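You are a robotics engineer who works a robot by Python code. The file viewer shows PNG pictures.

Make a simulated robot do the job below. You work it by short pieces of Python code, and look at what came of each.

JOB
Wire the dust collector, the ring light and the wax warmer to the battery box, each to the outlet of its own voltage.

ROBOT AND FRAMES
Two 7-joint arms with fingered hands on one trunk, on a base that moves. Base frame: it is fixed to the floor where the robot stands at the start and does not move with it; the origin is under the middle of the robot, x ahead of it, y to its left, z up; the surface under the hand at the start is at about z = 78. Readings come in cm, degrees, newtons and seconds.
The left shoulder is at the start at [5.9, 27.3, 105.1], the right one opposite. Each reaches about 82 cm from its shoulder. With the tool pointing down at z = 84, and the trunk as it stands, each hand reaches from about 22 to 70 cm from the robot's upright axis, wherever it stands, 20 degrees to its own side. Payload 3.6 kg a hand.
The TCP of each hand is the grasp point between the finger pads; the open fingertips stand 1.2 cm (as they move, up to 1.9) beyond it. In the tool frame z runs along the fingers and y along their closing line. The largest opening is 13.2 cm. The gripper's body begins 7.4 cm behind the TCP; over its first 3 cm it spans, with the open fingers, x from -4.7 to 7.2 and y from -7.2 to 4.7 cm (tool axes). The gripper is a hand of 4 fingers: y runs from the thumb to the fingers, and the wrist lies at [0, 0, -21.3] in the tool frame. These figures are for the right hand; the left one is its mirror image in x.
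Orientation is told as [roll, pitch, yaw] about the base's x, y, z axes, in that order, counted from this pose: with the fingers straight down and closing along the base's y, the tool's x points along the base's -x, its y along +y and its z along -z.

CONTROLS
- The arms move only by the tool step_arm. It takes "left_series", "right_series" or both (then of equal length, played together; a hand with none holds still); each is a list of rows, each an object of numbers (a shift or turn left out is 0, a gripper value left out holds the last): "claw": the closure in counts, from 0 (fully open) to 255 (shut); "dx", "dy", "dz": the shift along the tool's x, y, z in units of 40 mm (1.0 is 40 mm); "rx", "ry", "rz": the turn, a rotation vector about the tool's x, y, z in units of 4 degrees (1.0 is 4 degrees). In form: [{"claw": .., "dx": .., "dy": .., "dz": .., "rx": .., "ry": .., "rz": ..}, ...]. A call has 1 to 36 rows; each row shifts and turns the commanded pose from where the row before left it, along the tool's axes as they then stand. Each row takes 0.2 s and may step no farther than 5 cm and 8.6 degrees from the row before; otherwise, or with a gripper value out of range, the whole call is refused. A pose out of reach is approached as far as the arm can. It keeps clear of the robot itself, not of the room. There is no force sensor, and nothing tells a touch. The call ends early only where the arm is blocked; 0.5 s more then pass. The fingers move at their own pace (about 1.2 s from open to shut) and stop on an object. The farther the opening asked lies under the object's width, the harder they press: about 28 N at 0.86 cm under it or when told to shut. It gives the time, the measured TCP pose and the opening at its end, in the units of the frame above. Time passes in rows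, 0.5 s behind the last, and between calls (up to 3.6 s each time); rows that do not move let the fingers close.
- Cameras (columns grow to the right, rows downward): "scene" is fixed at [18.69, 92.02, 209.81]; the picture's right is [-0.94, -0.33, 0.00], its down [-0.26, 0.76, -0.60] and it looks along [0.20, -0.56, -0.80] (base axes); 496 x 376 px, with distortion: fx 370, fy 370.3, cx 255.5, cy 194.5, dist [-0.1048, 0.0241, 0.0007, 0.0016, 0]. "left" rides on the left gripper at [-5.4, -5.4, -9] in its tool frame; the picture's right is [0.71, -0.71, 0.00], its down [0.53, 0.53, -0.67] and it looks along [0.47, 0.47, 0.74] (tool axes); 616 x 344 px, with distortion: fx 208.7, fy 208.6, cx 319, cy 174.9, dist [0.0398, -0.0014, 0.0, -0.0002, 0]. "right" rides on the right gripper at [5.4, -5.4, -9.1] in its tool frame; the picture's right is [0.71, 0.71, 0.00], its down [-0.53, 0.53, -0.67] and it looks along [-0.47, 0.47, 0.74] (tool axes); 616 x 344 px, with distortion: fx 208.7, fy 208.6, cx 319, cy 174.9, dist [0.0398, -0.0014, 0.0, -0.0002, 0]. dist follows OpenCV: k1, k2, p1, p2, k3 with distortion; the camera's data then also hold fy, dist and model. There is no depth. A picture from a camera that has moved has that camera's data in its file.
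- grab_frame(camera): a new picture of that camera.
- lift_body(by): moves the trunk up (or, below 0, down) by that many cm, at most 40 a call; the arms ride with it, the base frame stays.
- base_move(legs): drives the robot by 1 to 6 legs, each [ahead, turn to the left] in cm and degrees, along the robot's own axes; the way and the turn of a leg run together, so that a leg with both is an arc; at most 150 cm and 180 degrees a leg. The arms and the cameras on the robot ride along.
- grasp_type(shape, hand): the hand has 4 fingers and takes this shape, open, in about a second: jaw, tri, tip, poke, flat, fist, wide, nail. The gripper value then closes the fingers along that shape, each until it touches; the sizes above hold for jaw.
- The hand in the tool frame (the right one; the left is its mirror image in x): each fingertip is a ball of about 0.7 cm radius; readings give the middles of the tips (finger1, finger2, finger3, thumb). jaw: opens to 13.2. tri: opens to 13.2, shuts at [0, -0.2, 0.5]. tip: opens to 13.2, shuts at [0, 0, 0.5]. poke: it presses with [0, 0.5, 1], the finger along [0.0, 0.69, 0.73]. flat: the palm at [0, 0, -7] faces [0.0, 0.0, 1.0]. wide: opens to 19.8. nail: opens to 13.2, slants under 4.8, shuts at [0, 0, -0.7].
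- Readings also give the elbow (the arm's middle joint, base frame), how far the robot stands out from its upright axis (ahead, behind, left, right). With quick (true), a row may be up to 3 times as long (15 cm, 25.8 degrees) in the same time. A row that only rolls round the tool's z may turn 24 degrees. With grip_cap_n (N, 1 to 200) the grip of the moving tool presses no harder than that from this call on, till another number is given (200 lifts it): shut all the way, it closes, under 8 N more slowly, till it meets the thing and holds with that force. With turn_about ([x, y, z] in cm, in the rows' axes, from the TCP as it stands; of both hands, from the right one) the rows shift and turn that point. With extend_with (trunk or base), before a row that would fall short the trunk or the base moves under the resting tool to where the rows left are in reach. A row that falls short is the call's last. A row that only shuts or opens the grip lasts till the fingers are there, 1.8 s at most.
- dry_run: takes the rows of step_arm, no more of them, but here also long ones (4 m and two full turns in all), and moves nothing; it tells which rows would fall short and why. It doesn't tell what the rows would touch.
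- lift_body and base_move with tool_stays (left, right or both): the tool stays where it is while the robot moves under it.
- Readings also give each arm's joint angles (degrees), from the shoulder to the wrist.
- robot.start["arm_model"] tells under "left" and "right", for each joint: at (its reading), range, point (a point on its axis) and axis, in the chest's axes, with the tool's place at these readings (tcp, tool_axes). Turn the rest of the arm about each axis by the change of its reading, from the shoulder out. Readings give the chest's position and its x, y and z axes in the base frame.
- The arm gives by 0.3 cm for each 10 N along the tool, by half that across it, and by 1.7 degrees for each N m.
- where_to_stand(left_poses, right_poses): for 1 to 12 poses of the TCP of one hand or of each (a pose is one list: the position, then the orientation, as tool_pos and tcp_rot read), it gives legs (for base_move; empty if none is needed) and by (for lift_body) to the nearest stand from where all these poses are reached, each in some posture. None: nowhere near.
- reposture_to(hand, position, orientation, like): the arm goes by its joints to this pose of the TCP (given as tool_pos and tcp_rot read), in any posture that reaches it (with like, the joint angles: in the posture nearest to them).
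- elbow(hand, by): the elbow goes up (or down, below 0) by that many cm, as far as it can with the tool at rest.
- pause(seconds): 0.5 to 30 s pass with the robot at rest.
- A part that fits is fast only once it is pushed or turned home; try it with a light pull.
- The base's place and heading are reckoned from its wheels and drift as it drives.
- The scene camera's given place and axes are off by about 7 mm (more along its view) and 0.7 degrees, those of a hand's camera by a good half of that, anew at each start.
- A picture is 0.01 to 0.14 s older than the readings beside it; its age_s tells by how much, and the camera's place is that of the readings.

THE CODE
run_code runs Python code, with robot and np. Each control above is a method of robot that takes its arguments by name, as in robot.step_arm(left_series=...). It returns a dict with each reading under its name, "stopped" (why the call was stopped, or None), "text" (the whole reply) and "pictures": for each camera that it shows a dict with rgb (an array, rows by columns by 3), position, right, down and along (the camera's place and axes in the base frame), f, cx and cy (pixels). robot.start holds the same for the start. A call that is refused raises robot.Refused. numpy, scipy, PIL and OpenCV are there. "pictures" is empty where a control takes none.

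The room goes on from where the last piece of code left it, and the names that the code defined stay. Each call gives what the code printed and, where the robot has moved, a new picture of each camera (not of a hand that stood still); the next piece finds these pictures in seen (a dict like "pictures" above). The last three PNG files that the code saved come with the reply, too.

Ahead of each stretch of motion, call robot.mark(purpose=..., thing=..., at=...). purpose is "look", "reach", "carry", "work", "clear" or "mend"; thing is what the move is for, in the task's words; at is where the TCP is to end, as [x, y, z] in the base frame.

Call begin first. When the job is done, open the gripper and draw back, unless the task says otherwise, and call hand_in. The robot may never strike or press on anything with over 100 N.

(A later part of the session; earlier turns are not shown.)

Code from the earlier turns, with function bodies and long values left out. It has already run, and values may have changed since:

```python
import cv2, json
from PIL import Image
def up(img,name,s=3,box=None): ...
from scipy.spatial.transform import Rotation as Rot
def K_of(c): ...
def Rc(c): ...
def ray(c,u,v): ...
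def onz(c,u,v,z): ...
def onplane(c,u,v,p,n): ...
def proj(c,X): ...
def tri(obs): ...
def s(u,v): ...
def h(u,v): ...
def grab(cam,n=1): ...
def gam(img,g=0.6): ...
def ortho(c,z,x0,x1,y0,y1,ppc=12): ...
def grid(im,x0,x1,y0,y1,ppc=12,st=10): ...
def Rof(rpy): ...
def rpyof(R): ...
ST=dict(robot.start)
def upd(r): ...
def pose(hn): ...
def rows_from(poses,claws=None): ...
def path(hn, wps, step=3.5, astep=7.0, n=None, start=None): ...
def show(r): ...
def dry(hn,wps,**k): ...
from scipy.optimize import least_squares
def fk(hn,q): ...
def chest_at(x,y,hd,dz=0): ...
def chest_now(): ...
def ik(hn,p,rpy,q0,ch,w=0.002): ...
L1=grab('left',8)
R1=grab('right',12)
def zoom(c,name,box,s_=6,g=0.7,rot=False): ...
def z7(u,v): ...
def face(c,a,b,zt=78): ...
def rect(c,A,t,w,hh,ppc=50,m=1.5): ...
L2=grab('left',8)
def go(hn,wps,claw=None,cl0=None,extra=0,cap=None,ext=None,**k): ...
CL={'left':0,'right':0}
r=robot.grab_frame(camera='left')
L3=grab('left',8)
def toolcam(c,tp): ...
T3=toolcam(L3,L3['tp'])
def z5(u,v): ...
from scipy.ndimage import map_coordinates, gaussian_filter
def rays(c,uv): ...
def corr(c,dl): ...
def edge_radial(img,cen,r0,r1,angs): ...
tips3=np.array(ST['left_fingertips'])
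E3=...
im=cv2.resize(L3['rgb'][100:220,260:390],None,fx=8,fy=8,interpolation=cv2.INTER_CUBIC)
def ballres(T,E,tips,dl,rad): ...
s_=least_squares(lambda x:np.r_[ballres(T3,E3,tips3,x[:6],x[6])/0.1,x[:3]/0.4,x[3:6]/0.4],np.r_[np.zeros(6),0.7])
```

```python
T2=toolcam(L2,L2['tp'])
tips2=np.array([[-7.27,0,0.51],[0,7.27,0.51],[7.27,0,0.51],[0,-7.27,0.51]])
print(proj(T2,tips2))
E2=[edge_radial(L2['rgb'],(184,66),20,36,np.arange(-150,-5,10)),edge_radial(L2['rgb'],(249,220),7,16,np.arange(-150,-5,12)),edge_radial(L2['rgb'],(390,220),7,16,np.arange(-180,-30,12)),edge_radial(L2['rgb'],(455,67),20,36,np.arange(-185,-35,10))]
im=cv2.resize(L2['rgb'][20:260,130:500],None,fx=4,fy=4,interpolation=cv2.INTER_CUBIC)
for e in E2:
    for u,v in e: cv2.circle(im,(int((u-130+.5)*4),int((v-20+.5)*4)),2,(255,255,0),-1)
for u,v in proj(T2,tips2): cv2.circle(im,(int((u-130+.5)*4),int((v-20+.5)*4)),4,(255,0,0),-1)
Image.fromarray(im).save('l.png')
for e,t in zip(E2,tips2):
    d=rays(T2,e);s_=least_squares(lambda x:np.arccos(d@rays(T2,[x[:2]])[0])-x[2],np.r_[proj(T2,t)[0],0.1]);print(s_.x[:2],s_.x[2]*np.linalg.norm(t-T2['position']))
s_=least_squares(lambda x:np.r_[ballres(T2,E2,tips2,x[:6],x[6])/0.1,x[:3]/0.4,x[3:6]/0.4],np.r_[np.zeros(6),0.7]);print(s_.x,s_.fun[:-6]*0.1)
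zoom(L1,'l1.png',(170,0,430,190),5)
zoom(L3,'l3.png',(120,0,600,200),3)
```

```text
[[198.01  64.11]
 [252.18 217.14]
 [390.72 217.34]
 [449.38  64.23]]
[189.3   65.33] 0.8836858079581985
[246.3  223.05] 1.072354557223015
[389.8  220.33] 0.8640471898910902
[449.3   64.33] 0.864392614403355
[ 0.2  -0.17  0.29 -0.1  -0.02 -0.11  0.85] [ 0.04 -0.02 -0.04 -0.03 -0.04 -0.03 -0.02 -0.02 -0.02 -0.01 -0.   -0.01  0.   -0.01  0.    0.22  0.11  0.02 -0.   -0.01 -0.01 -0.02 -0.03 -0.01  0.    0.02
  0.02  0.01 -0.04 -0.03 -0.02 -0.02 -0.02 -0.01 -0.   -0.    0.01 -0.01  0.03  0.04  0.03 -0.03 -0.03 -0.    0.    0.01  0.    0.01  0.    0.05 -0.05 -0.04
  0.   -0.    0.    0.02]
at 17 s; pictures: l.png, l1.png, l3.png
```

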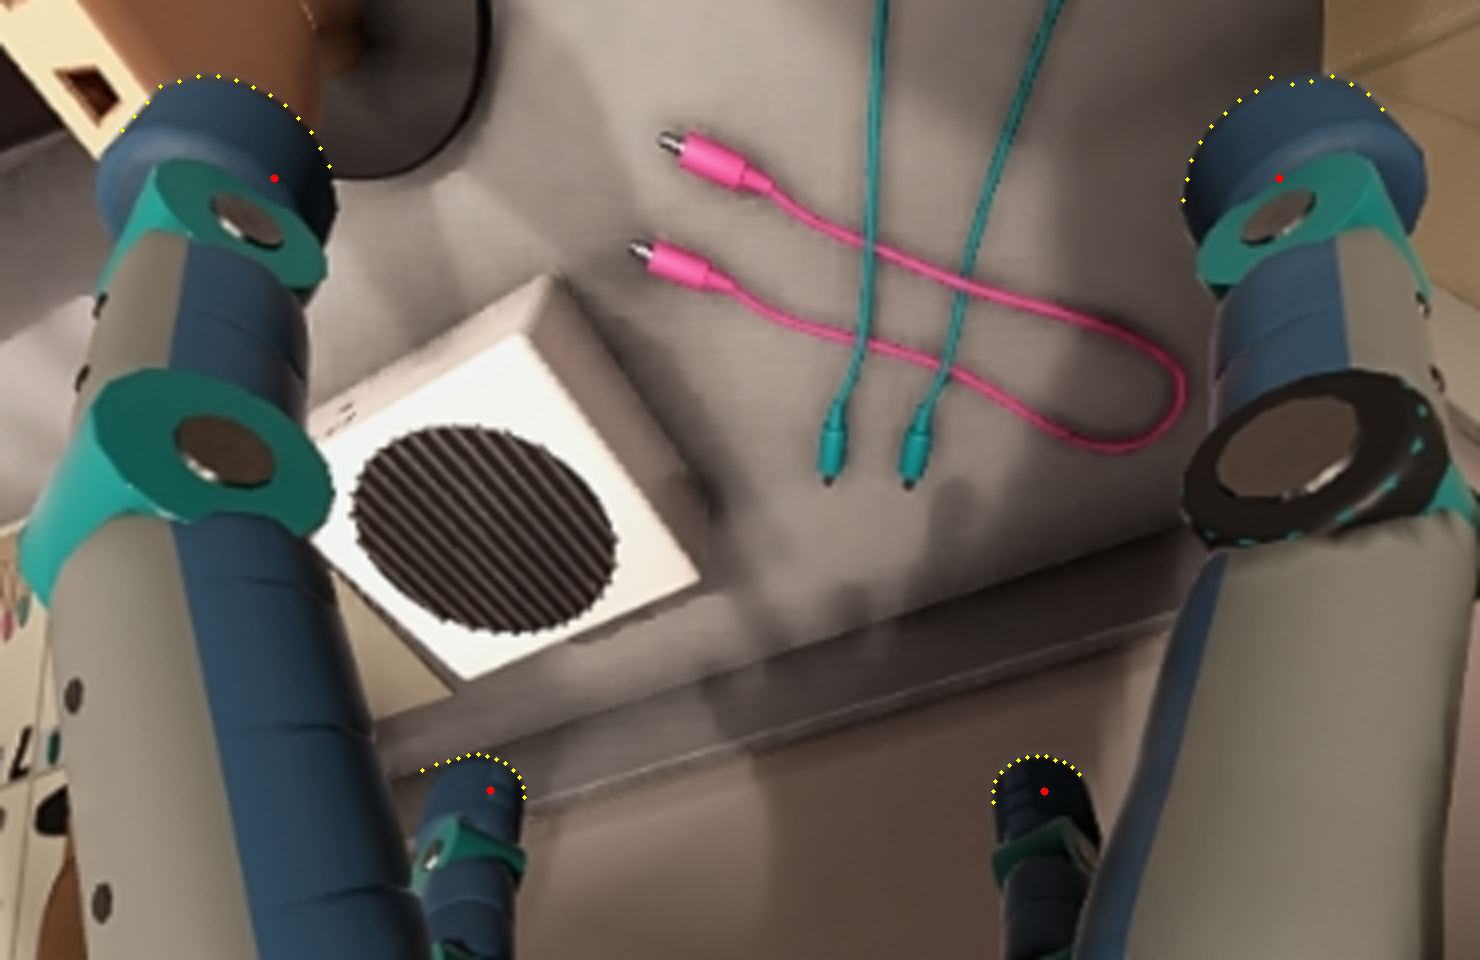

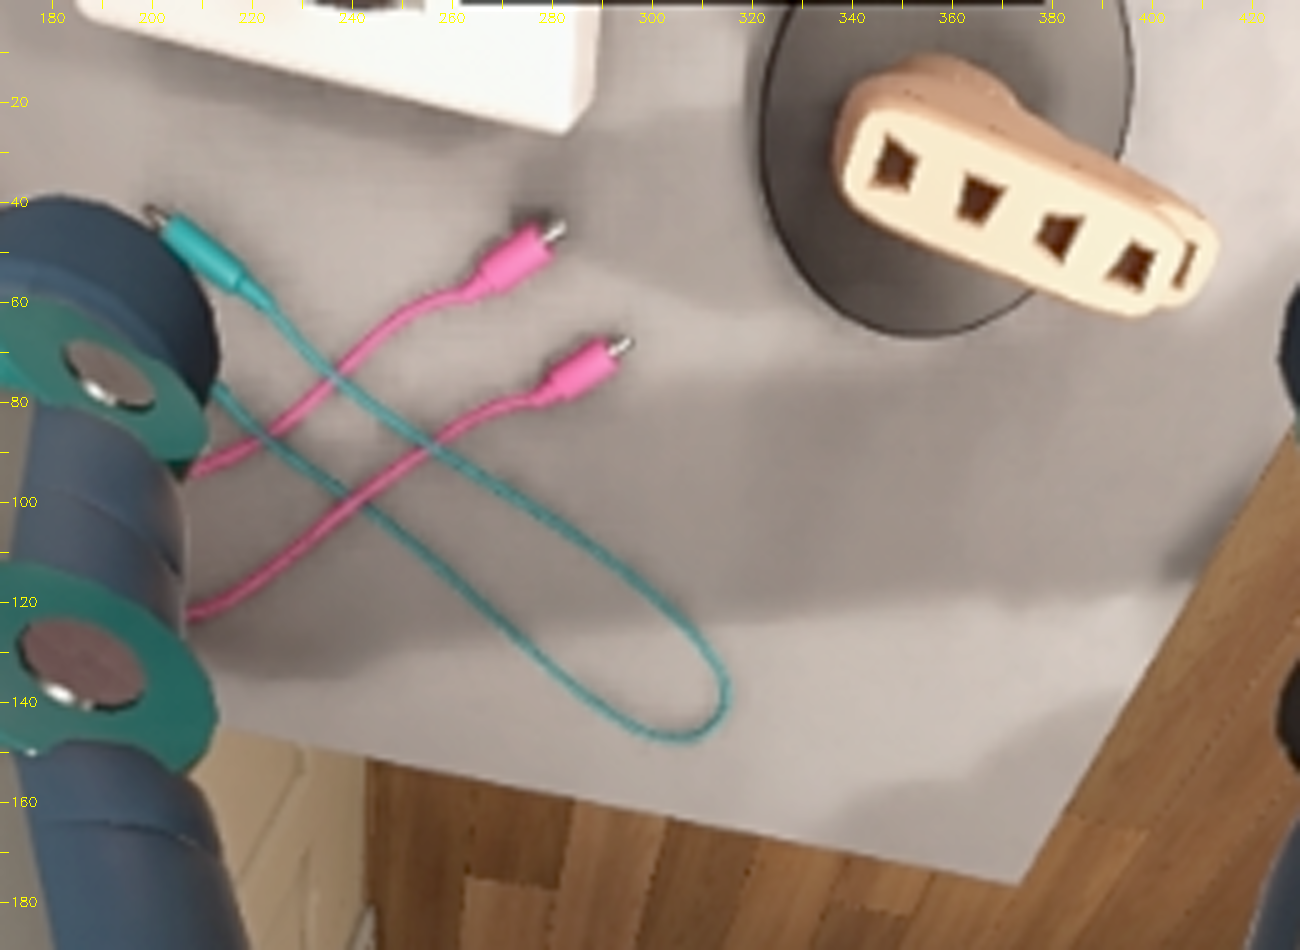

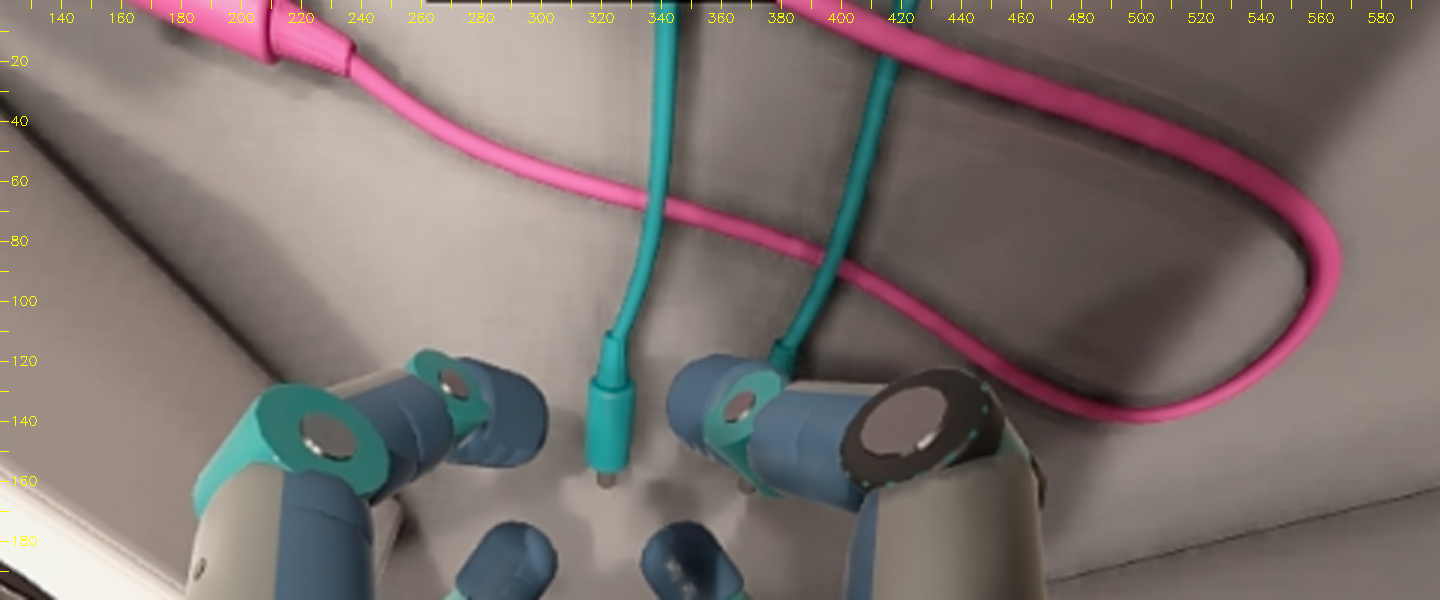

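```python
def chroma(img):
    f=img.astype(float)+8;s_=f.sum(2)
    return (f[...,0]-f[...,1])/s_
def ridge_pts(img,poly,sign,half,step=5):
    # centre line of a cord near a hand-drawn polyline
    cm=chroma(img)*sign;poly=np.array(poly,float);out=[]
    for a,b in zip(poly[:-1],poly[1:]):
        L=np.linalg.norm(b-a);t=(b-a)/L;n=np.array([-t[1],t[0]])
        for k in np.arange(0,L,step):
            p=a+t*k;w=np.arange(-half,half,0.2)
            pr=np.mean([map_coordinates(cm,[p[1]+w*n[1]+j*t[1],p[0]+w*n[0]+j*t[0]],order=1) for j in(-1,0,1)],0)
            pr=pr-0.5*(pr.max()+np.percentile(pr,15));pr[pr<0]=0
            out.append(p+n*(w@pr)/pr.sum())
    return np.array(out)
f5=lambda P_:[(170+u/5-.5,v/5-.5) for u,v in P_]
f3=lambda P_:[(120+u/3-.5,v/3-.5) for u,v in P_]
f4=lambda P_:[(130+u/4-.5,20+v/4-.5) for u,v in P_]
cur={
 'p1':[(L1,f5([(440,297),(400,317),(355,357)]),1,5),(L1,f5([(315,395),(280,425)]),1,5),(L2,f4([(750,300),(800,325),(840,335)]),1,5),(L2,f4([(890,347),(925,357)]),1,4),(L2,f4([(975,382),(1050,430),(1090,445),(1125,447),(1160,432),(1180,400),(1175,365)]),1,5),(L3,f3([(380,82),(450,140),(530,172),(620,195)]),1,9),(L3,f3([(700,215),(800,250)]),1,9),(L3,f3([(880,290),(950,345)]),1,8),(L3,f3([(1050,397),(1130,415),(1200,405),(1275,360),(1322,290),(1320,230)]),1,10)],
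 'p2':[(L1,f5([(515,402),(480,415),(450,435)]),1,5),(L1,f5([(410,462),(370,488)]),1,5),(L1,f5([(325,520),(240,595)]),1,5),(L2,f4([(790,205),(850,238)]),1,5),(L2,f4([(895,256),(945,275)]),1,5),(L2,f4([(985,290),(1080,320),(1140,340)]),1,5),(L3,f3([(940,55),(1130,122),(1250,180)]),1,14)],
 't1':[(L1,f5([(280,325),(315,362)]),-1,5),(L1,f5([(355,395),(410,435)]),-1,5),(L1,f5([(460,465),(600,550),(680,615)]),-1,5),(L2,f4([(878,10),(876,220)]),-1,5),(L2,f4([(872,270),(868,320)]),-1,5),(L2,f4([(860,362),(848,390)]),-1,5),(L3,f3([(665,20),(660,175)]),-1,8),(L3,f3([(650,240),(630,310)]),-1,8)],
 't2':[(L1,f5([(290,455),(335,488)]),-1,5),(L1,f5([(380,520),(560,680)]),-1,5),(L2,f4([(1050,15),(1000,150),(970,255)]),-1,5),(L2,f4([(958,305),(952,345)]),-1,5),(L3,f3([(882,90),(845,230)]),-1,9),(L3,f3([(818,292),(798,330)]),-1,8)]}
CP={k:[(c,ridge_pts(c['rgb'],pl,sg,hf,4 if c is not L3 else 9)) for c,pl,sg,hf in v] for k,v in cur.items()}
def bp(c,uv,z):
    d=rays(c,uv);return c['position']+d*((z-c['position'][2])/d[:,2])[:,None]
def segd(P_,Q):
    out=[]
    for p in P_:
        a=Q[:-1];b=Q[1:];t=b-a;l=np.linalg.norm(t,axis=1);t=t/l[:,None];k=((p-a)*t).sum(1)
        dd=np.linalg.norm(p-(a+t*np.clip(k,0,l)[:,None]),axis=1);i=np.argmin(dd)
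        out.append((t[i,0]*(p-a[i])[1]-t[i,1]*(p-a[i])[0],dd[i]))
    return np.array(out)
def resid(x,mask=None):
    out=[];ms=[]
    for k,v in CP.items():
        B=[(c,bp(corr(c,x[:6]),uv,x[6])[:,:2]) for c,uv in v]
        for c,p in B:
            if c is L2: continue
            for c2,q in B:
                if c2 is L2:
                    o=segd(p,q);out.append(o[:,0]);ms.append((o[:,1]<0.9)&(o[:,1]-abs(o[:,0])<0.02))
    return np.concatenate(out),np.concatenate(ms)
x=np.r_[0.2,0,0,0,0,0,78.2]
for it in range(4):
    m=resid(x)[1]
    s_=least_squares(lambda x:np.r_[resid(x)[0][m]/0.08,(x[:3]-[0.2,0,0])/[0.08,0.15,0.15],x[3:6]/0.4],x,loss='soft_l1');x=s_.x
    print(x,m.sum(),np.std(resid(x)[0][m]),np.sqrt(np.diag(np.linalg.inv(s_.jac.T@s_.jac))))
```

```text
[-0.01 -0.03 -0.02  0.17  0.24 -0.33 78.35] 101 0.04401465171940189 [0.1  0.12 0.12 0.06 0.11 0.39 0.17]
[-0.02 -0.03 -0.02  0.17  0.23 -0.31 78.35] 99 0.04517792584047581 [0.1  0.12 0.12 0.06 0.11 0.38 0.17]
[-0.02 -0.03 -0.02  0.17  0.23 -0.31 78.35] 99 0.04517792584047581 [0.1  0.12 0.12 0.06 0.11 0.38 0.17]
[-0.02 -0.03 -0.02  0.17  0.23 -0.31 78.35] 99 0.04517792584047581 [0.1  0.12 0.12 0.06 0.11 0.38 0.17]
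at 17 s; pictures: none, as the robot has not moved
```

```python
print(T2['position'],T3['position'])
def nomcam(hn,c):
    d=dict(c);sx=-1 if hn=='left' else 1
    d['position']=np.array([5.42*sx,-5.42,-9.05])
    al=np.array([-0.4723*sx,0.4723,0.7443]);al/=np.linalg.norm(al);ri=np.array([1,sx,0])/2**.5
    d['right'],d['along'],d['down']=ri,al,np.cross(al,ri);return d
def tool_from_cam(hn,c):
    n=nomcam(hn,c);R=Rc(c).T@Rc(n);U,_,V=np.linalg.svd(R);R=U@V;return c['position']-R@n['position'],R
for c in (L2,L3): 
    p,R=tool_from_cam('left',c);print(p,rpyof(R),c['tp'][0],rpyof(c['tp'][1]))
N2=nomcam('left',L2);N3=nomcam('left',L3)
E2[1]=E2[1][3:]
def rad_dir(t): u=np.array([t[0],t[1],0]);return u/np.linalg.norm(u)
def fres(x):
    t2=[t+rad_dir(t)*x[7]+[0,0,x[8]] for t in tips2];t3=[t+rad_dir(t)*x[9]+[0,0,x[10]] for t in tips3]
    return np.r_[ballres(N2,E2,t2,x[:6],x[6])/0.08,ballres(N3,E3,t3,x[:6],x[6])/0.12,x[:3]/0.4,(x[3:6]-[0.17,0.23,0])/[.15,.15,.4],(x[7:]-[0,-0.2,0.15,-0.13])/0.15]
s_=least_squares(fres,np.r_[np.zeros(6),0.8,0,0,0,0]);print(s_.x,np.sqrt(np.diag(np.linalg.inv(s_.jac.T@s_.jac))))
```

```text
[-5.48 -5.23 -9.03] [-5.5  -5.35 -9.04]
[ 50.12  55.81 104.97] [  -0.2     0.02 -152.96] [ 50.12  56.   105.02] [  -0.1    0.2 -153. ]
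[62.12 55.57 83.49] [   0.21   -0.11 -153.84] [62.15 55.67 83.49] [   0.2   -0.2 -153.8]
[-0.07  0.06  0.16  0.16  0.21  0.06  0.85  0.   -0.26  0.2  -0.08] [0.03 0.08 0.21 0.13 0.13 0.14 0.03 0.12 0.11 0.06 0.11]
at 17 s; pictures: none, as the robot has not moved
```

```python
DL={'left':np.array([-0.05,0.03,0.1,0.16,0.22,0]),'right':np.zeros(6)}
PM=dict(Rb=0.575,Lb=2.3,Rp=0.275,Lp=0.95,R1=0.37,R2=0.27,Lr=1.15)
def circ(c0,d,r,n=32):
    a=np.cross(d,[0.01,0,1.]);a/=np.linalg.norm(a);b=np.cross(d,a);t=np.linspace(0,2*np.pi,n,endpoint=False)
    return c0+r*(np.outer(np.cos(t),a)+np.outer(np.sin(t),b))
def plug_parts(S,d,M=None):
    M=M or PM
    return [np.vstack([circ(S,d,M['Rb']),circ(S+d*M['Lb'],d,M['Rb'])]),np.vstack([circ(S,d,M['R1']),circ(S-d*M['Lr'],d,M['R2'])]),np.vstack([circ(S+d*M['Lb'],d,M['Rp']),circ(S+d*(M['Lb']+M['Lp']),d,M['Rp'])])]
def dirv(hd,el=0): h_,e=np.radians([hd,el]);return np.array([np.cos(h_)*np.cos(e),np.sin(h_)*np.cos(e),np.sin(e)])
def overlay(c,items,box,s_=10,g=0.7,pts=None):
    im=cv2.resize(gam(c['rgb'],g)[box[1]:box[3],box[0]:box[2]],None,fx=s_,fy=s_,interpolation=cv2.INTER_CUBIC)
    T=lambda X:((proj(c,X)-[box[0],box[1]]+.5)*s_)
    for S,d in items:
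        for k,pt in enumerate(plug_parts(S,d)):
            q=T(pt);cv2.polylines(im,[cv2.convexHull(q.astype(np.int32))],True,(255,255,0),1)
            if k==0: cv2.polylines(im,[q[:32].astype(np.int32)],True,(255,255,0),1)
    if pts is not None:
        for X in pts:
            X=np.atleast_2d(X);q=T(X).astype(np.int32)
            if len(q)==1: cv2.drawMarker(im,tuple(int(a) for a in q[0]),(255,0,0),0,12,1)
            else: cv2.polylines(im,[q],True,(255,0,0),1)
    return im
def sdf_hull(q,uv):
    H=cv2.convexHull(q.astype(np.float32),returnPoints=False)[:,0];V=q[H];E=np.roll(V,-1,0)-V;l=np.linalg.norm(E,axis=1);k=l>1e-6
    N=np.c_[E[k,1],-E[k,0]]/l[k,None];V=V[k]
    N*=np.sign(((V-V.mean(0))*N).sum(1))[:,None]
    return (uv@N.T-(V*N).sum(1)).max(1)
def colour_map(img,col):
    f=img.astype(float)
    return {'teal':(f[...,1]-f[...,0])/(f[...,1]+f[...,0]+10),'pink':(f[...,0]-f[...,1])/(f[...,1]+f[...,0]+10),'purple':(f[...,2]-f[...,1])/(f[...,1]+f[...,2]+10)}[col]
def plug_res(c,col,S,d,M,uv,blur=0.9):
    cm=colour_map(c['rgb'],col)[uv[:,1].astype(int),uv[:,0].astype(int)]
    pr=plug_parts(S,d,M);sd=np.minimum(sdf_hull(proj(c,pr[0]),uv),sdf_hull(proj(c,pr[1]),uv))
    m=1/(1+np.exp(np.clip(sd/blur*1.7,-30,30)));A=np.c_[m,np.ones(len(m))]
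    co=np.linalg.lstsq(A,cm,rcond=None)[0];return (A@co-cm)/abs(co[0])
def plug_pix(c,S,d,pad=4):
    pr=plug_parts(S,d);q=proj(c,np.vstack(pr));lo=np.floor(q.min(0)-pad);hi=np.ceil(q.max(0)+pad)
    uv=np.array([(u,v) for u in np.arange(max(lo[0],0),min(hi[0],615)) for v in np.arange(max(lo[1],0),min(hi[1],343))])
    sd=np.minimum(sdf_hull(proj(c,pr[0]),uv),sdf_hull(proj(c,pr[1]),uv))
    cordm=sdf_hull(proj(c,np.vstack([circ(S-d*(PM['Lr']+.05),d,.3),circ(S-d*3,d,.6)])),uv)
    return uv[(sd<pad)&(cordm>0.5)]
ZT=78.1
C2=corr(L2,DL['left']);C3=corr(L3,DL['left']);C1=corr(L1,DL['left'])
items=[(C2,'pink',[53.9,52.4],-143),(C2,'pink',[50.9,54.85],-143),(C3,'teal',[62.45,55.75],-20)]
x0=np.r_[np.concatenate([np.r_[i[2],i[3]] for i in items]),0.575,2.3,0.37,0.27,1.15]
for it in range(2):
    UV=[plug_pix(i[0],np.r_[x0[3*k:3*k+2],ZT+.58],dirv(x0[3*k+2])) for k,i in enumerate(items)]
    def f(x):
        M=dict(PM,Rb=x[9],Lb=x[10],R1=x[11],R2=x[12],Lr=x[13])
        return np.concatenate([plug_res(i[0],i[1],np.r_[x[3*k:3*k+2],ZT+.58],dirv(x[3*k+2]),M,UV[k]) for k,i in enumerate(items)])
    x0=least_squares(f,x0,diff_step=None,x_scale=[1,1,20]*3+[1]*5).x;print(x0)
ims=[overlay(C2,[(np.r_[x0[3*k:3*k+2],ZT+.58],dirv(x0[3*k+2])) for k in(0,1)],(280,42,330,102),14),overlay(C3,[(np.r_[x0[6:8],ZT+.58],dirv(x0[8]))],(300,105,345,165),14)]
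Image.fromarray(np.hstack(ims)).save('l.png')
```

```text
[  54.02   52.39 -129.15   50.94   54.98 -129.93   62.37   55.84  -21.74    0.6     2.18    0.49    0.19    1.62]
[  54.03   52.39 -129.18   50.94   54.97 -130.2    62.37   55.83  -21.63    0.6     2.17    0.49    0.21    1.52]
at 17 s; pictures: l.png
```

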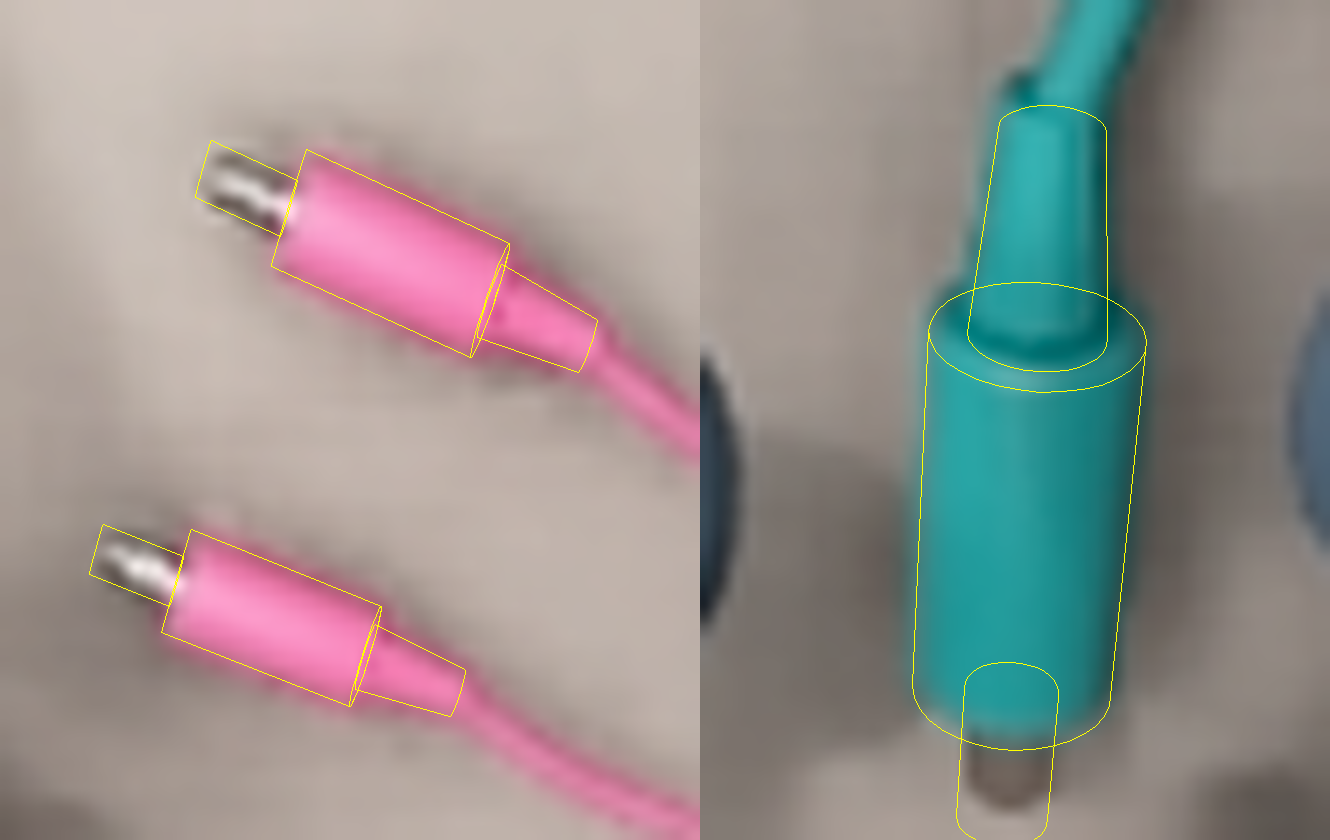

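```python
PM.update(Lb=2.2,Lp=0.9,Lr=1.2,R1=0.38,R2=0.27)
def rel(hn,steps,claw=None,cap=None,extra=0,quiet=False,about=None):
    # steps: list of (world shift, world rotation vector in degrees), one row each
    p,R=pose(hn);ps=[(p,R)]
    for st in steps:
        dp=np.array(st[0],float);w=np.array(st[1],float) if len(st)>1 else np.zeros(3)
        p=p+dp;R=Rot.from_rotvec(w,degrees=True).as_matrix()@R;ps.append((p,R))
    cl=None
    if claw is not None:
        cl=[None]+(list(claw) if np.iterable(claw) else [claw]*len(steps));CL[hn]=cl[-1]
    rows=rows_from(ps,cl)+[{} for _ in range(extra)]
    kw={'grip_cap_n':cap} if cap else {}
    r=upd(robot.step_arm(**{hn+'_series':rows},**kw))
    if not quiet: print('stopped',r['stopped'],'t',r['clock'],hn,r[hn+'_tool_pos'],r[hn+'_tcp_rot'],'w',r[hn+'_grip_width'],r[hn+'_fingertips'])
    return r
def snap(hn,n=6):
    c=grab(hn,n);c['tcp']=tool_from_cam(hn,c);c['read']=pose(hn);c['tips']=np.array(ST[hn+'_fingertips']);c['hn']=hn;return c
def CC(c): return corr(c,DL[c.get('hn','left')])
d=dirv(-21);tgt=np.r_[62.33,55.84,79.45]-1.7*d
D=tgt-tool_from_cam('left',L3)[0];print(D)
r=rel('left',[(D*[.45,.45,.2],[0,0,-1]),(D*[.45,.45,.3],[0,0,-1.2]),(D*[.1,.1,.3],),(D*[0,0,.2],)],claw=[172,174,176,177])
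L4=snap('left');print(L4['tcp'][0],rpyof(L4['tcp'][1]))
S=np.r_[62.33,55.84,ZT+.58]
tw=[L4['tcp'][0]+L4['tcp'][1]@t for t in L4['tips']]
Image.fromarray(overlay(CC(L4),[(S,d)],(260,110,390,230),8,pts=tw)).save('l.png')
```

```text
[-1.38  0.88 -4.04]
stopped None t 18.2 left [60.82, 56.57, 79.48] [0.0, -0.2, -156.0] w 4.1 [[-2.66, 0.0, 0.51], [0.01, 2.73, 0.51], [2.72, -0.03, 0.46], [0.03, -2.68, 0.53]]
[60.81 56.47 79.58] [   0.05   -0.27 -156.1 ]
at 18 s; pictures: scene, left, l.png
```

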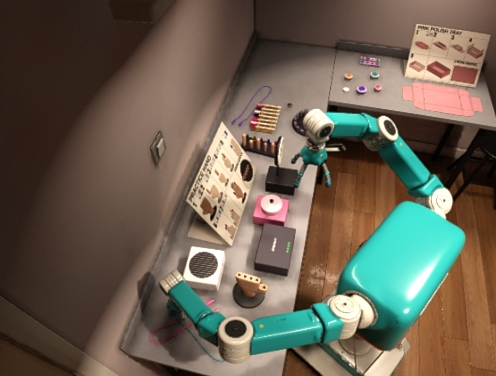

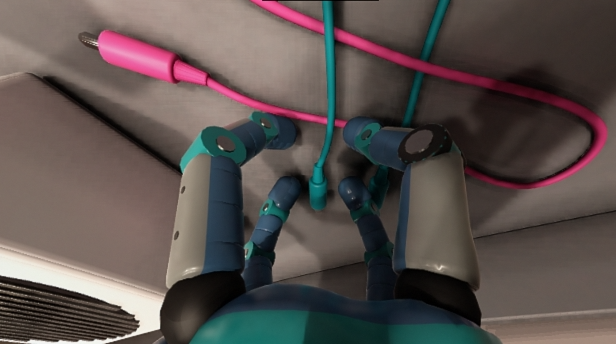

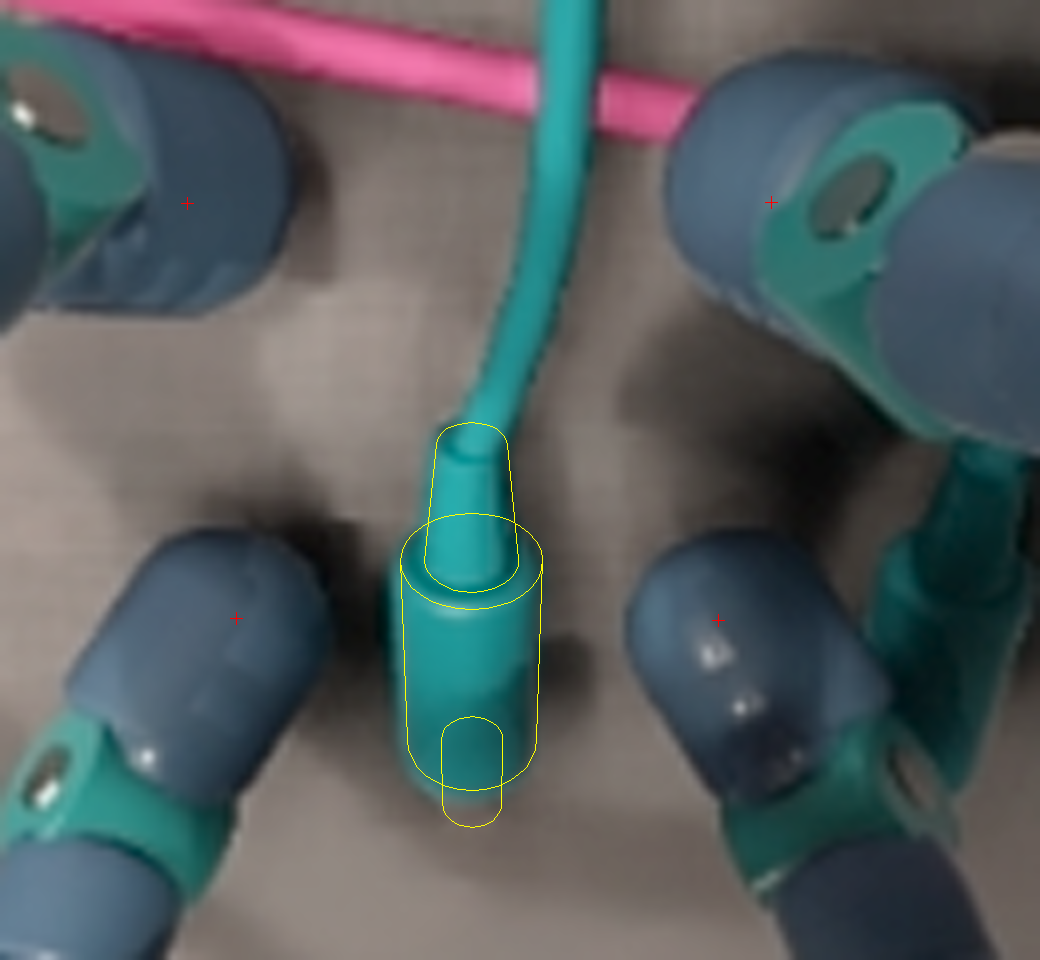

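```python
lat=np.array([-d[1],d[0],0])
D=-0.11*lat+[0,0,-0.22]
r=rel('left',[(D,)]+[([0,0,0],)]*6,claw=[185,196,206,216,226,238,255],cap=15,extra=1)
L5=snap('left');print(L5['tcp'][0],rpyof(L5['tcp'][1]))
tw=[L5['tcp'][0]+L5['tcp'][1]@t for t in L5['tips']]
Image.fromarray(overlay(CC(L5),[(S,d)],(260,110,390,230),8,pts=tw)).save('l.png')
```

```text
stopped None t 21.6 left [60.7, 56.41, 79.32] [0.1, -0.1, -156.0] w 1.43 [[-0.44, 0.04, 0.16], [0.01, 0.83, 0.29], [0.93, -0.02, 0.27], [0.01, -1.02, 0.27]]
[60.79 56.39 79.35] [   0.11   -0.17 -156.06]
at 22 s; pictures: scene, left, l.png
```

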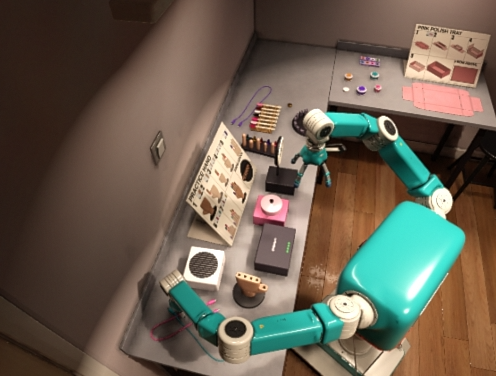

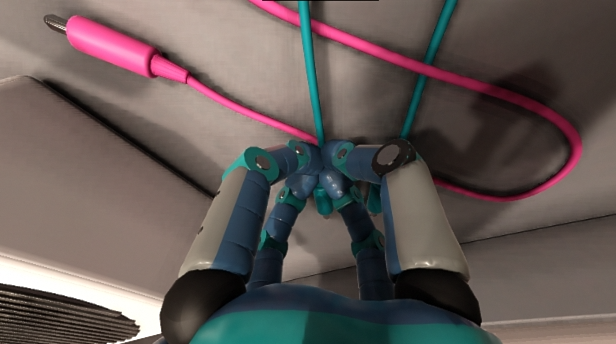

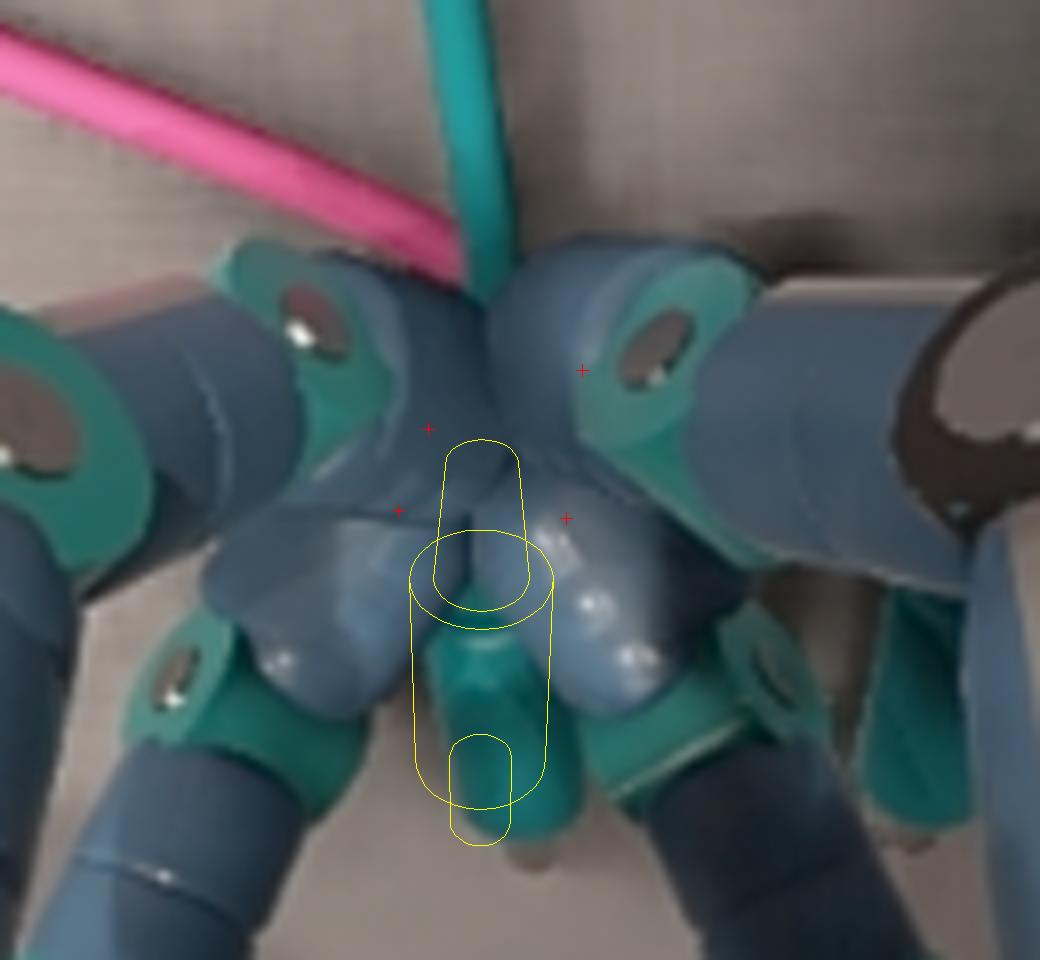

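```python
robot.mark(purpose='carry',thing='teal cable plug to the dust collector',at=[60.7,56.4,80.8])
r=rel('left',[([0,0,0.7],),([0,0,0.8],)])
L6=snap('left');print(L6['tcp'][0],rpyof(L6['tcp'][1]))
Image.fromarray(np.hstack([overlay(CC(c),[],(270,110,390,230),6) for c in(L5,L6)])).save('l.png')
```

```text
stopped None t 22.8 left [60.74, 56.46, 80.69] [0.1, -0.2, -156.0] w 0.96 [[-0.31, 0.03, 0.08], [0.01, 0.89, 0.46], [0.82, 0.01, 0.36], [0.03, -0.69, 0.23]]
[60.7  56.35 80.56] [   0.09   -0.2  -156.16]
at 23 s; pictures: scene, left, l.png
```

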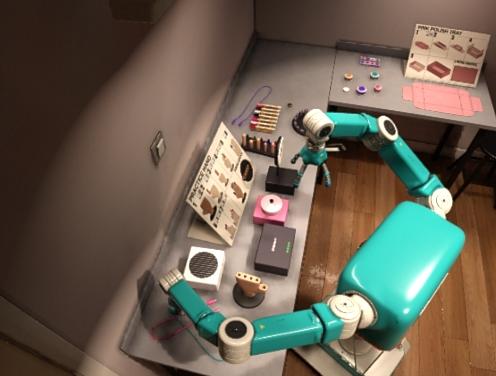

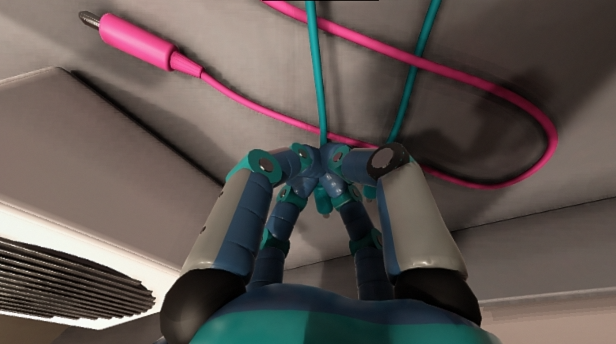

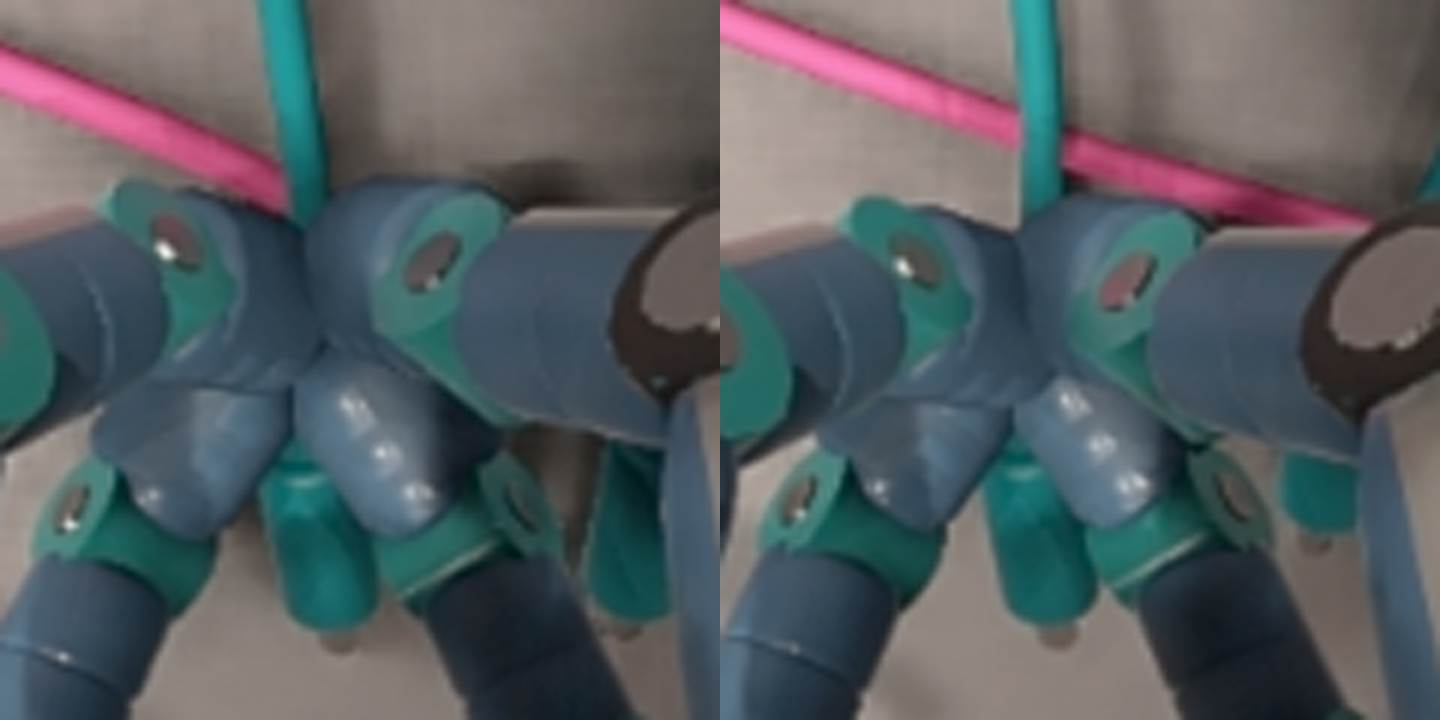

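```python
g5=lambda u,v:(170+u/5-.5,v/5-.5); g4=lambda u,v:(130+u/4-.5,20+v/4-.5)
hole=tri([(C1,*g5(895,165)),(C2,*g4(88,92))]);print('hole',hole)
zt_=hole[0][2]
for uv in [(843,170),(880,110),(850,210),(1130,315),(1185,260),(1215,245)]: print(onz(C1,*g5(*uv),zt_))
for uv in [(762,120),(920,337),(1132,80)]: print('disc',onz(C1,*g5(*uv),79))
print('dust top FL',tri([(C1,*g5(565,133)),(C2,*g4(524,335))]),'bottom',tri([(C1,*g5(593,95)),(C2,*g4(552,273))]))
zd=tri([(C1,*g5(565,133)),(C2,*g4(524,335))])[0][2]
for uv in [(524,335),(700,578),(468,680),(310,540),(340,440)]: print('top',onz(C2,*g4(*uv),zd))
for uv in [(552,273),(310,410)]: print('bot',onz(C2,*g4(*uv),ZT))
# plug pose in the hand
N6=corr(nomcam('left',L6),DL['left']);N4=corr(nomcam('left',L4),DL['left'])
Image.fromarray(np.hstack([overlay(c,[],(300,170,345,225),16,0.6) for c in(N4,N6)])).save('l.png')
```

```text
hole (array([43.08, 43.08, 91.76]), [0.91, 0.91])
[45.07 43.73 91.76]
[44.75 42.44 91.76]
[44.59 44.37 91.76]
[37.05 43.94 91.76]
[36.51 42.48 91.76]
[36.03 41.97 91.76]
disc [46.47 44.81 79.  ]
disc [38.73 48.66 79.  ]
disc [35.85 39.8  79.  ]
dust top FL (array([51.95, 46.53, 84.84]), [0.12, 0.12]) bottom (array([51.95, 46.31, 78.34]), [0.18, 0.18])
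top [52.06 46.56 84.84]
top [64.33 48.63 84.84]
top [66.84 35.5  84.84]
top [57.32 33.67 84.84]
top [53.66 37.82 84.84]
bot [52.19 46.29 78.1 ]
bot [54.42 32.81 78.1 ]
at 23 s; pictures: l.png
```

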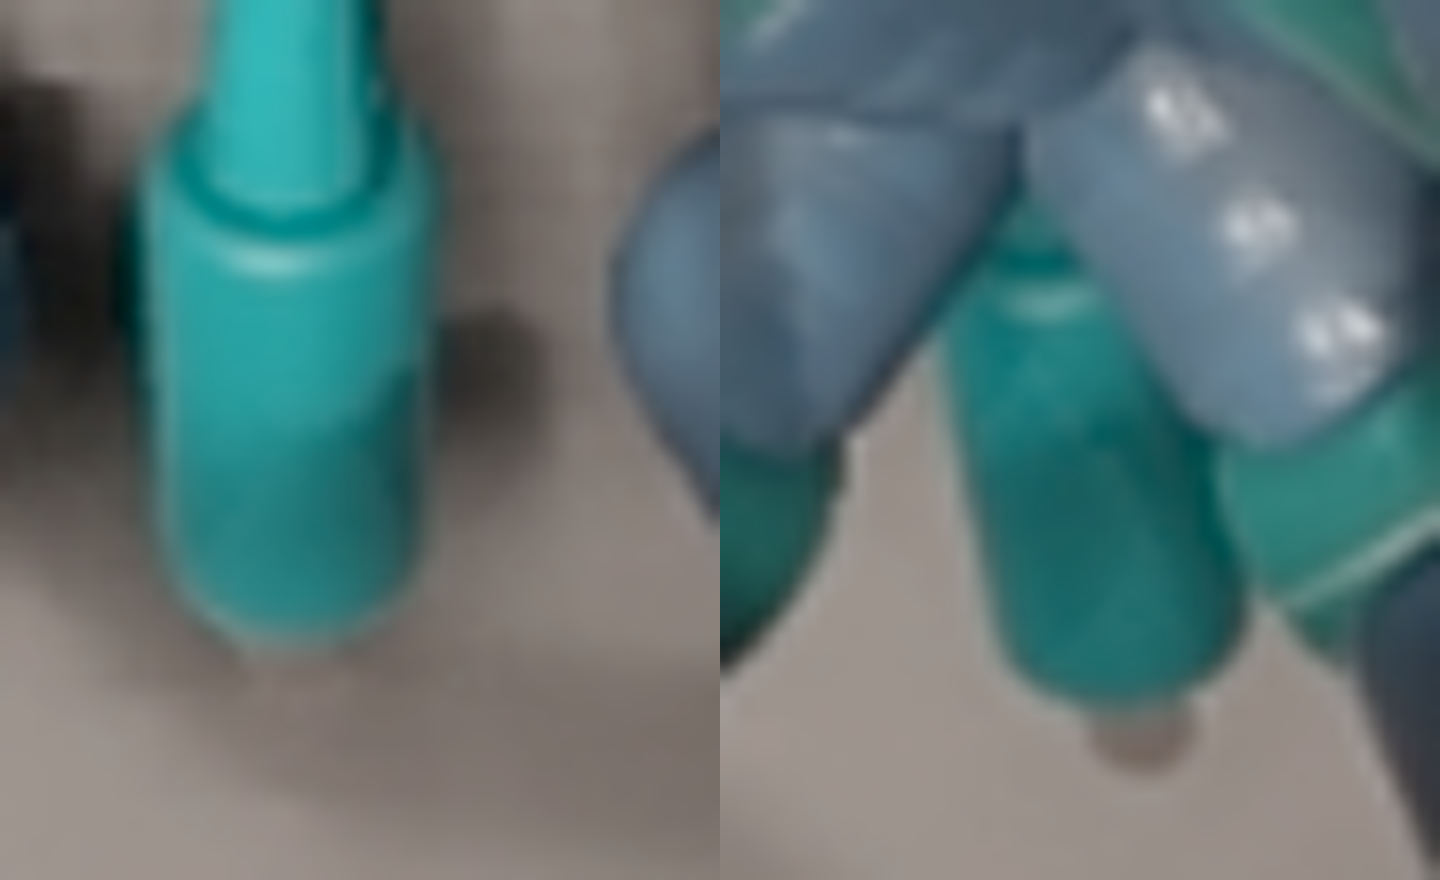

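```python
for uv in [(895,165),(980,200),(1060,235)]: print(tri([(C1,*g5(*uv)),(C2,*g4(88,92))]))
def Rht(hn,hd,tilt=0,roll=0):
    return Rot.from_euler('xyz',[roll,-tilt,hd],degrees=True).as_matrix()@Rof([0,0,-45 if hn=='right' else -135])
def eht(hn,hd,tilt=0,roll=0): return rpyof(Rht(hn,hd,tilt,roll))
def cam_at(hn,p,R):
    n=nomcam(hn,R1);d=dict(n);d['position']=np.array(p)+R@n['position']
    for k in('right','down','along'): d[k]=R@n[k]
    return d
sock=np.array([53.8,36.6,81])
ch=chest_now();qr=np.array(ST['right_joint angles'])
for p,hd,t in [([50,23,91],45,40),([50,23,91],55,40),([50,22,92],40,35),([49,22,91],30,35),([50,23,91],50,45)]:
    R=Rht('right',hd,t);c=cam_at('right',p,R);v=sock-c['position']
    o=ik('right',p,rpyof(R),qr,ch)
    print(p,hd,t,'cam',c['position'],'px',proj(c,sock)[0],'dist',np.linalg.norm(v).round(1),'az',np.degrees(np.arctan2(v[1],v[0])).round(),'el',np.degrees(np.arcsin(v[2]/np.linalg.norm(v))).round(),np.round(o[0]),o[1],np.round(o[2]))
```

```text
(array([43.08, 43.08, 91.76]), [0.91, 0.91])
(array([42.06, 43.12, 92.25]), [0.15, 0.15])
(array([41.21, 43.29, 93.24]), [1.12, 1.12])
[50, 23, 91] 45 40 cam [41.73 14.73 93.01] px [376.24 104.65] dist 27.7 az 61.0 el -26.0 [100.  10. -69.  58.  91. -54. -47.] 0.0 [ 17.  -4. 105.]
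[50, 23, 91] 55 40 cam [43.3  13.42 93.01] px [356.17 108.6 ] dist 28.1 az 66.0 el -25.0 [ 99.   8. -66.  50. 100. -57. -66.] 0.0 [ 18.  -3. 105.]
[50, 22, 92] 40 35 cam [41.21 14.63 95.02] px [388.86 108.85] dist 28.9 az 60.0 el -29.0 [104.   9. -70.  54.  92. -59. -42.] 0.0 [ 17.  -3. 107.]
[49, 22, 91] 30 35 cam [39.07 16.27 94.02] px [404.39 112.54] dist 28.3 az 54.0 el -27.0 [104.  10. -73.  63.  83. -59. -23.] 0.0 [ 17.  -4. 107.]
[50, 23, 91] 50 45 cam [42.4  13.95 91.98] px [367.59  94.68] dist 27.6 az 63.0 el -23.0 [ 96.  11. -66.  60.  92. -51. -55.] 0.0 [ 17.  -6. 104.]
at 23 s; pictures: none, as the robot has not moved
```

```python
def go2(L=None,R=None,cl=None,cr=None,step=3.5,astep=7.0,extra=0,run=True,cap=None):
    W={k:v for k,v in(('left',L),('right',R)) if v}
    n=max(len(path(k,v,step,astep))-1 for k,v in W.items());kw={};newc={}
    for k,v in W.items():
        ps=path(k,v,step,astep,n=n);c=cl if k=='left' else cr;cs=None
        if c is not None: cs=[CL[k]+(c-CL[k])*min(1,i/max(1,n-2)) for i in range(n+1)];newc[k]=c
        kw[k+'_series']=rows_from(ps,cs)+[{} for _ in range(extra)]
    d=robot.dry_run(**{k:v[:36] for k,v in kw.items()})
    if 'every row is in reach' not in d['text'] or not run:
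        print(n,'DRY:',d['text']);return None
    CL.update(newc)
    for i in range(0,n+extra,36):
        r=upd(robot.step_arm(**{k:v[i:i+36] for k,v in kw.items()},**({'grip_cap_n':cap} if cap else {})))
        if r['stopped']: break
    show(r);return r
robot.mark(purpose='carry',thing='teal cable plug to the dust collector',at=[46.3,35.6,81.7])
r=go2(L=[([59.5,54.5,88],eht('left',-18)),([54,44,89.5],eht('left',-8)),([48.3,36.6,88.5],eht('left',0)),([46.6,35.6,85.5],eht('left',1.6)),([46.3,35.6,81.7],eht('left',1.6))],
      R=[([43,19,103],eht('right',45,35)),([49.5,22.5,91.3],eht('right',50,45))],cr=235,step=3)
L7=snap('left');R7=snap('right')
zoom(L7,'l.png',(250,160,400,290),8,0.9);zoom(R7,'r.png',(290,40,450,150),8,0.9)
```

```text
stopped None t 26.9
left [46.17, 35.58, 81.77] [-0.3, -0.2, -133.9] w 0.86 q [95.2, 71.5, -92.6, 108.0, 99.5, -73.6, 34.2] el [37.57, 62.11, 111.1]
right [49.2, 22.42, 91.54] [35.2, -30.0, -4.5] w 0.96 q [97.1, 14.1, -68.6, 63.5, 94.0, -49.3, -52.9] el [16.53, -7.01, 104.69]
at 27 s; pictures: scene, right, left, l.png, r.png
```

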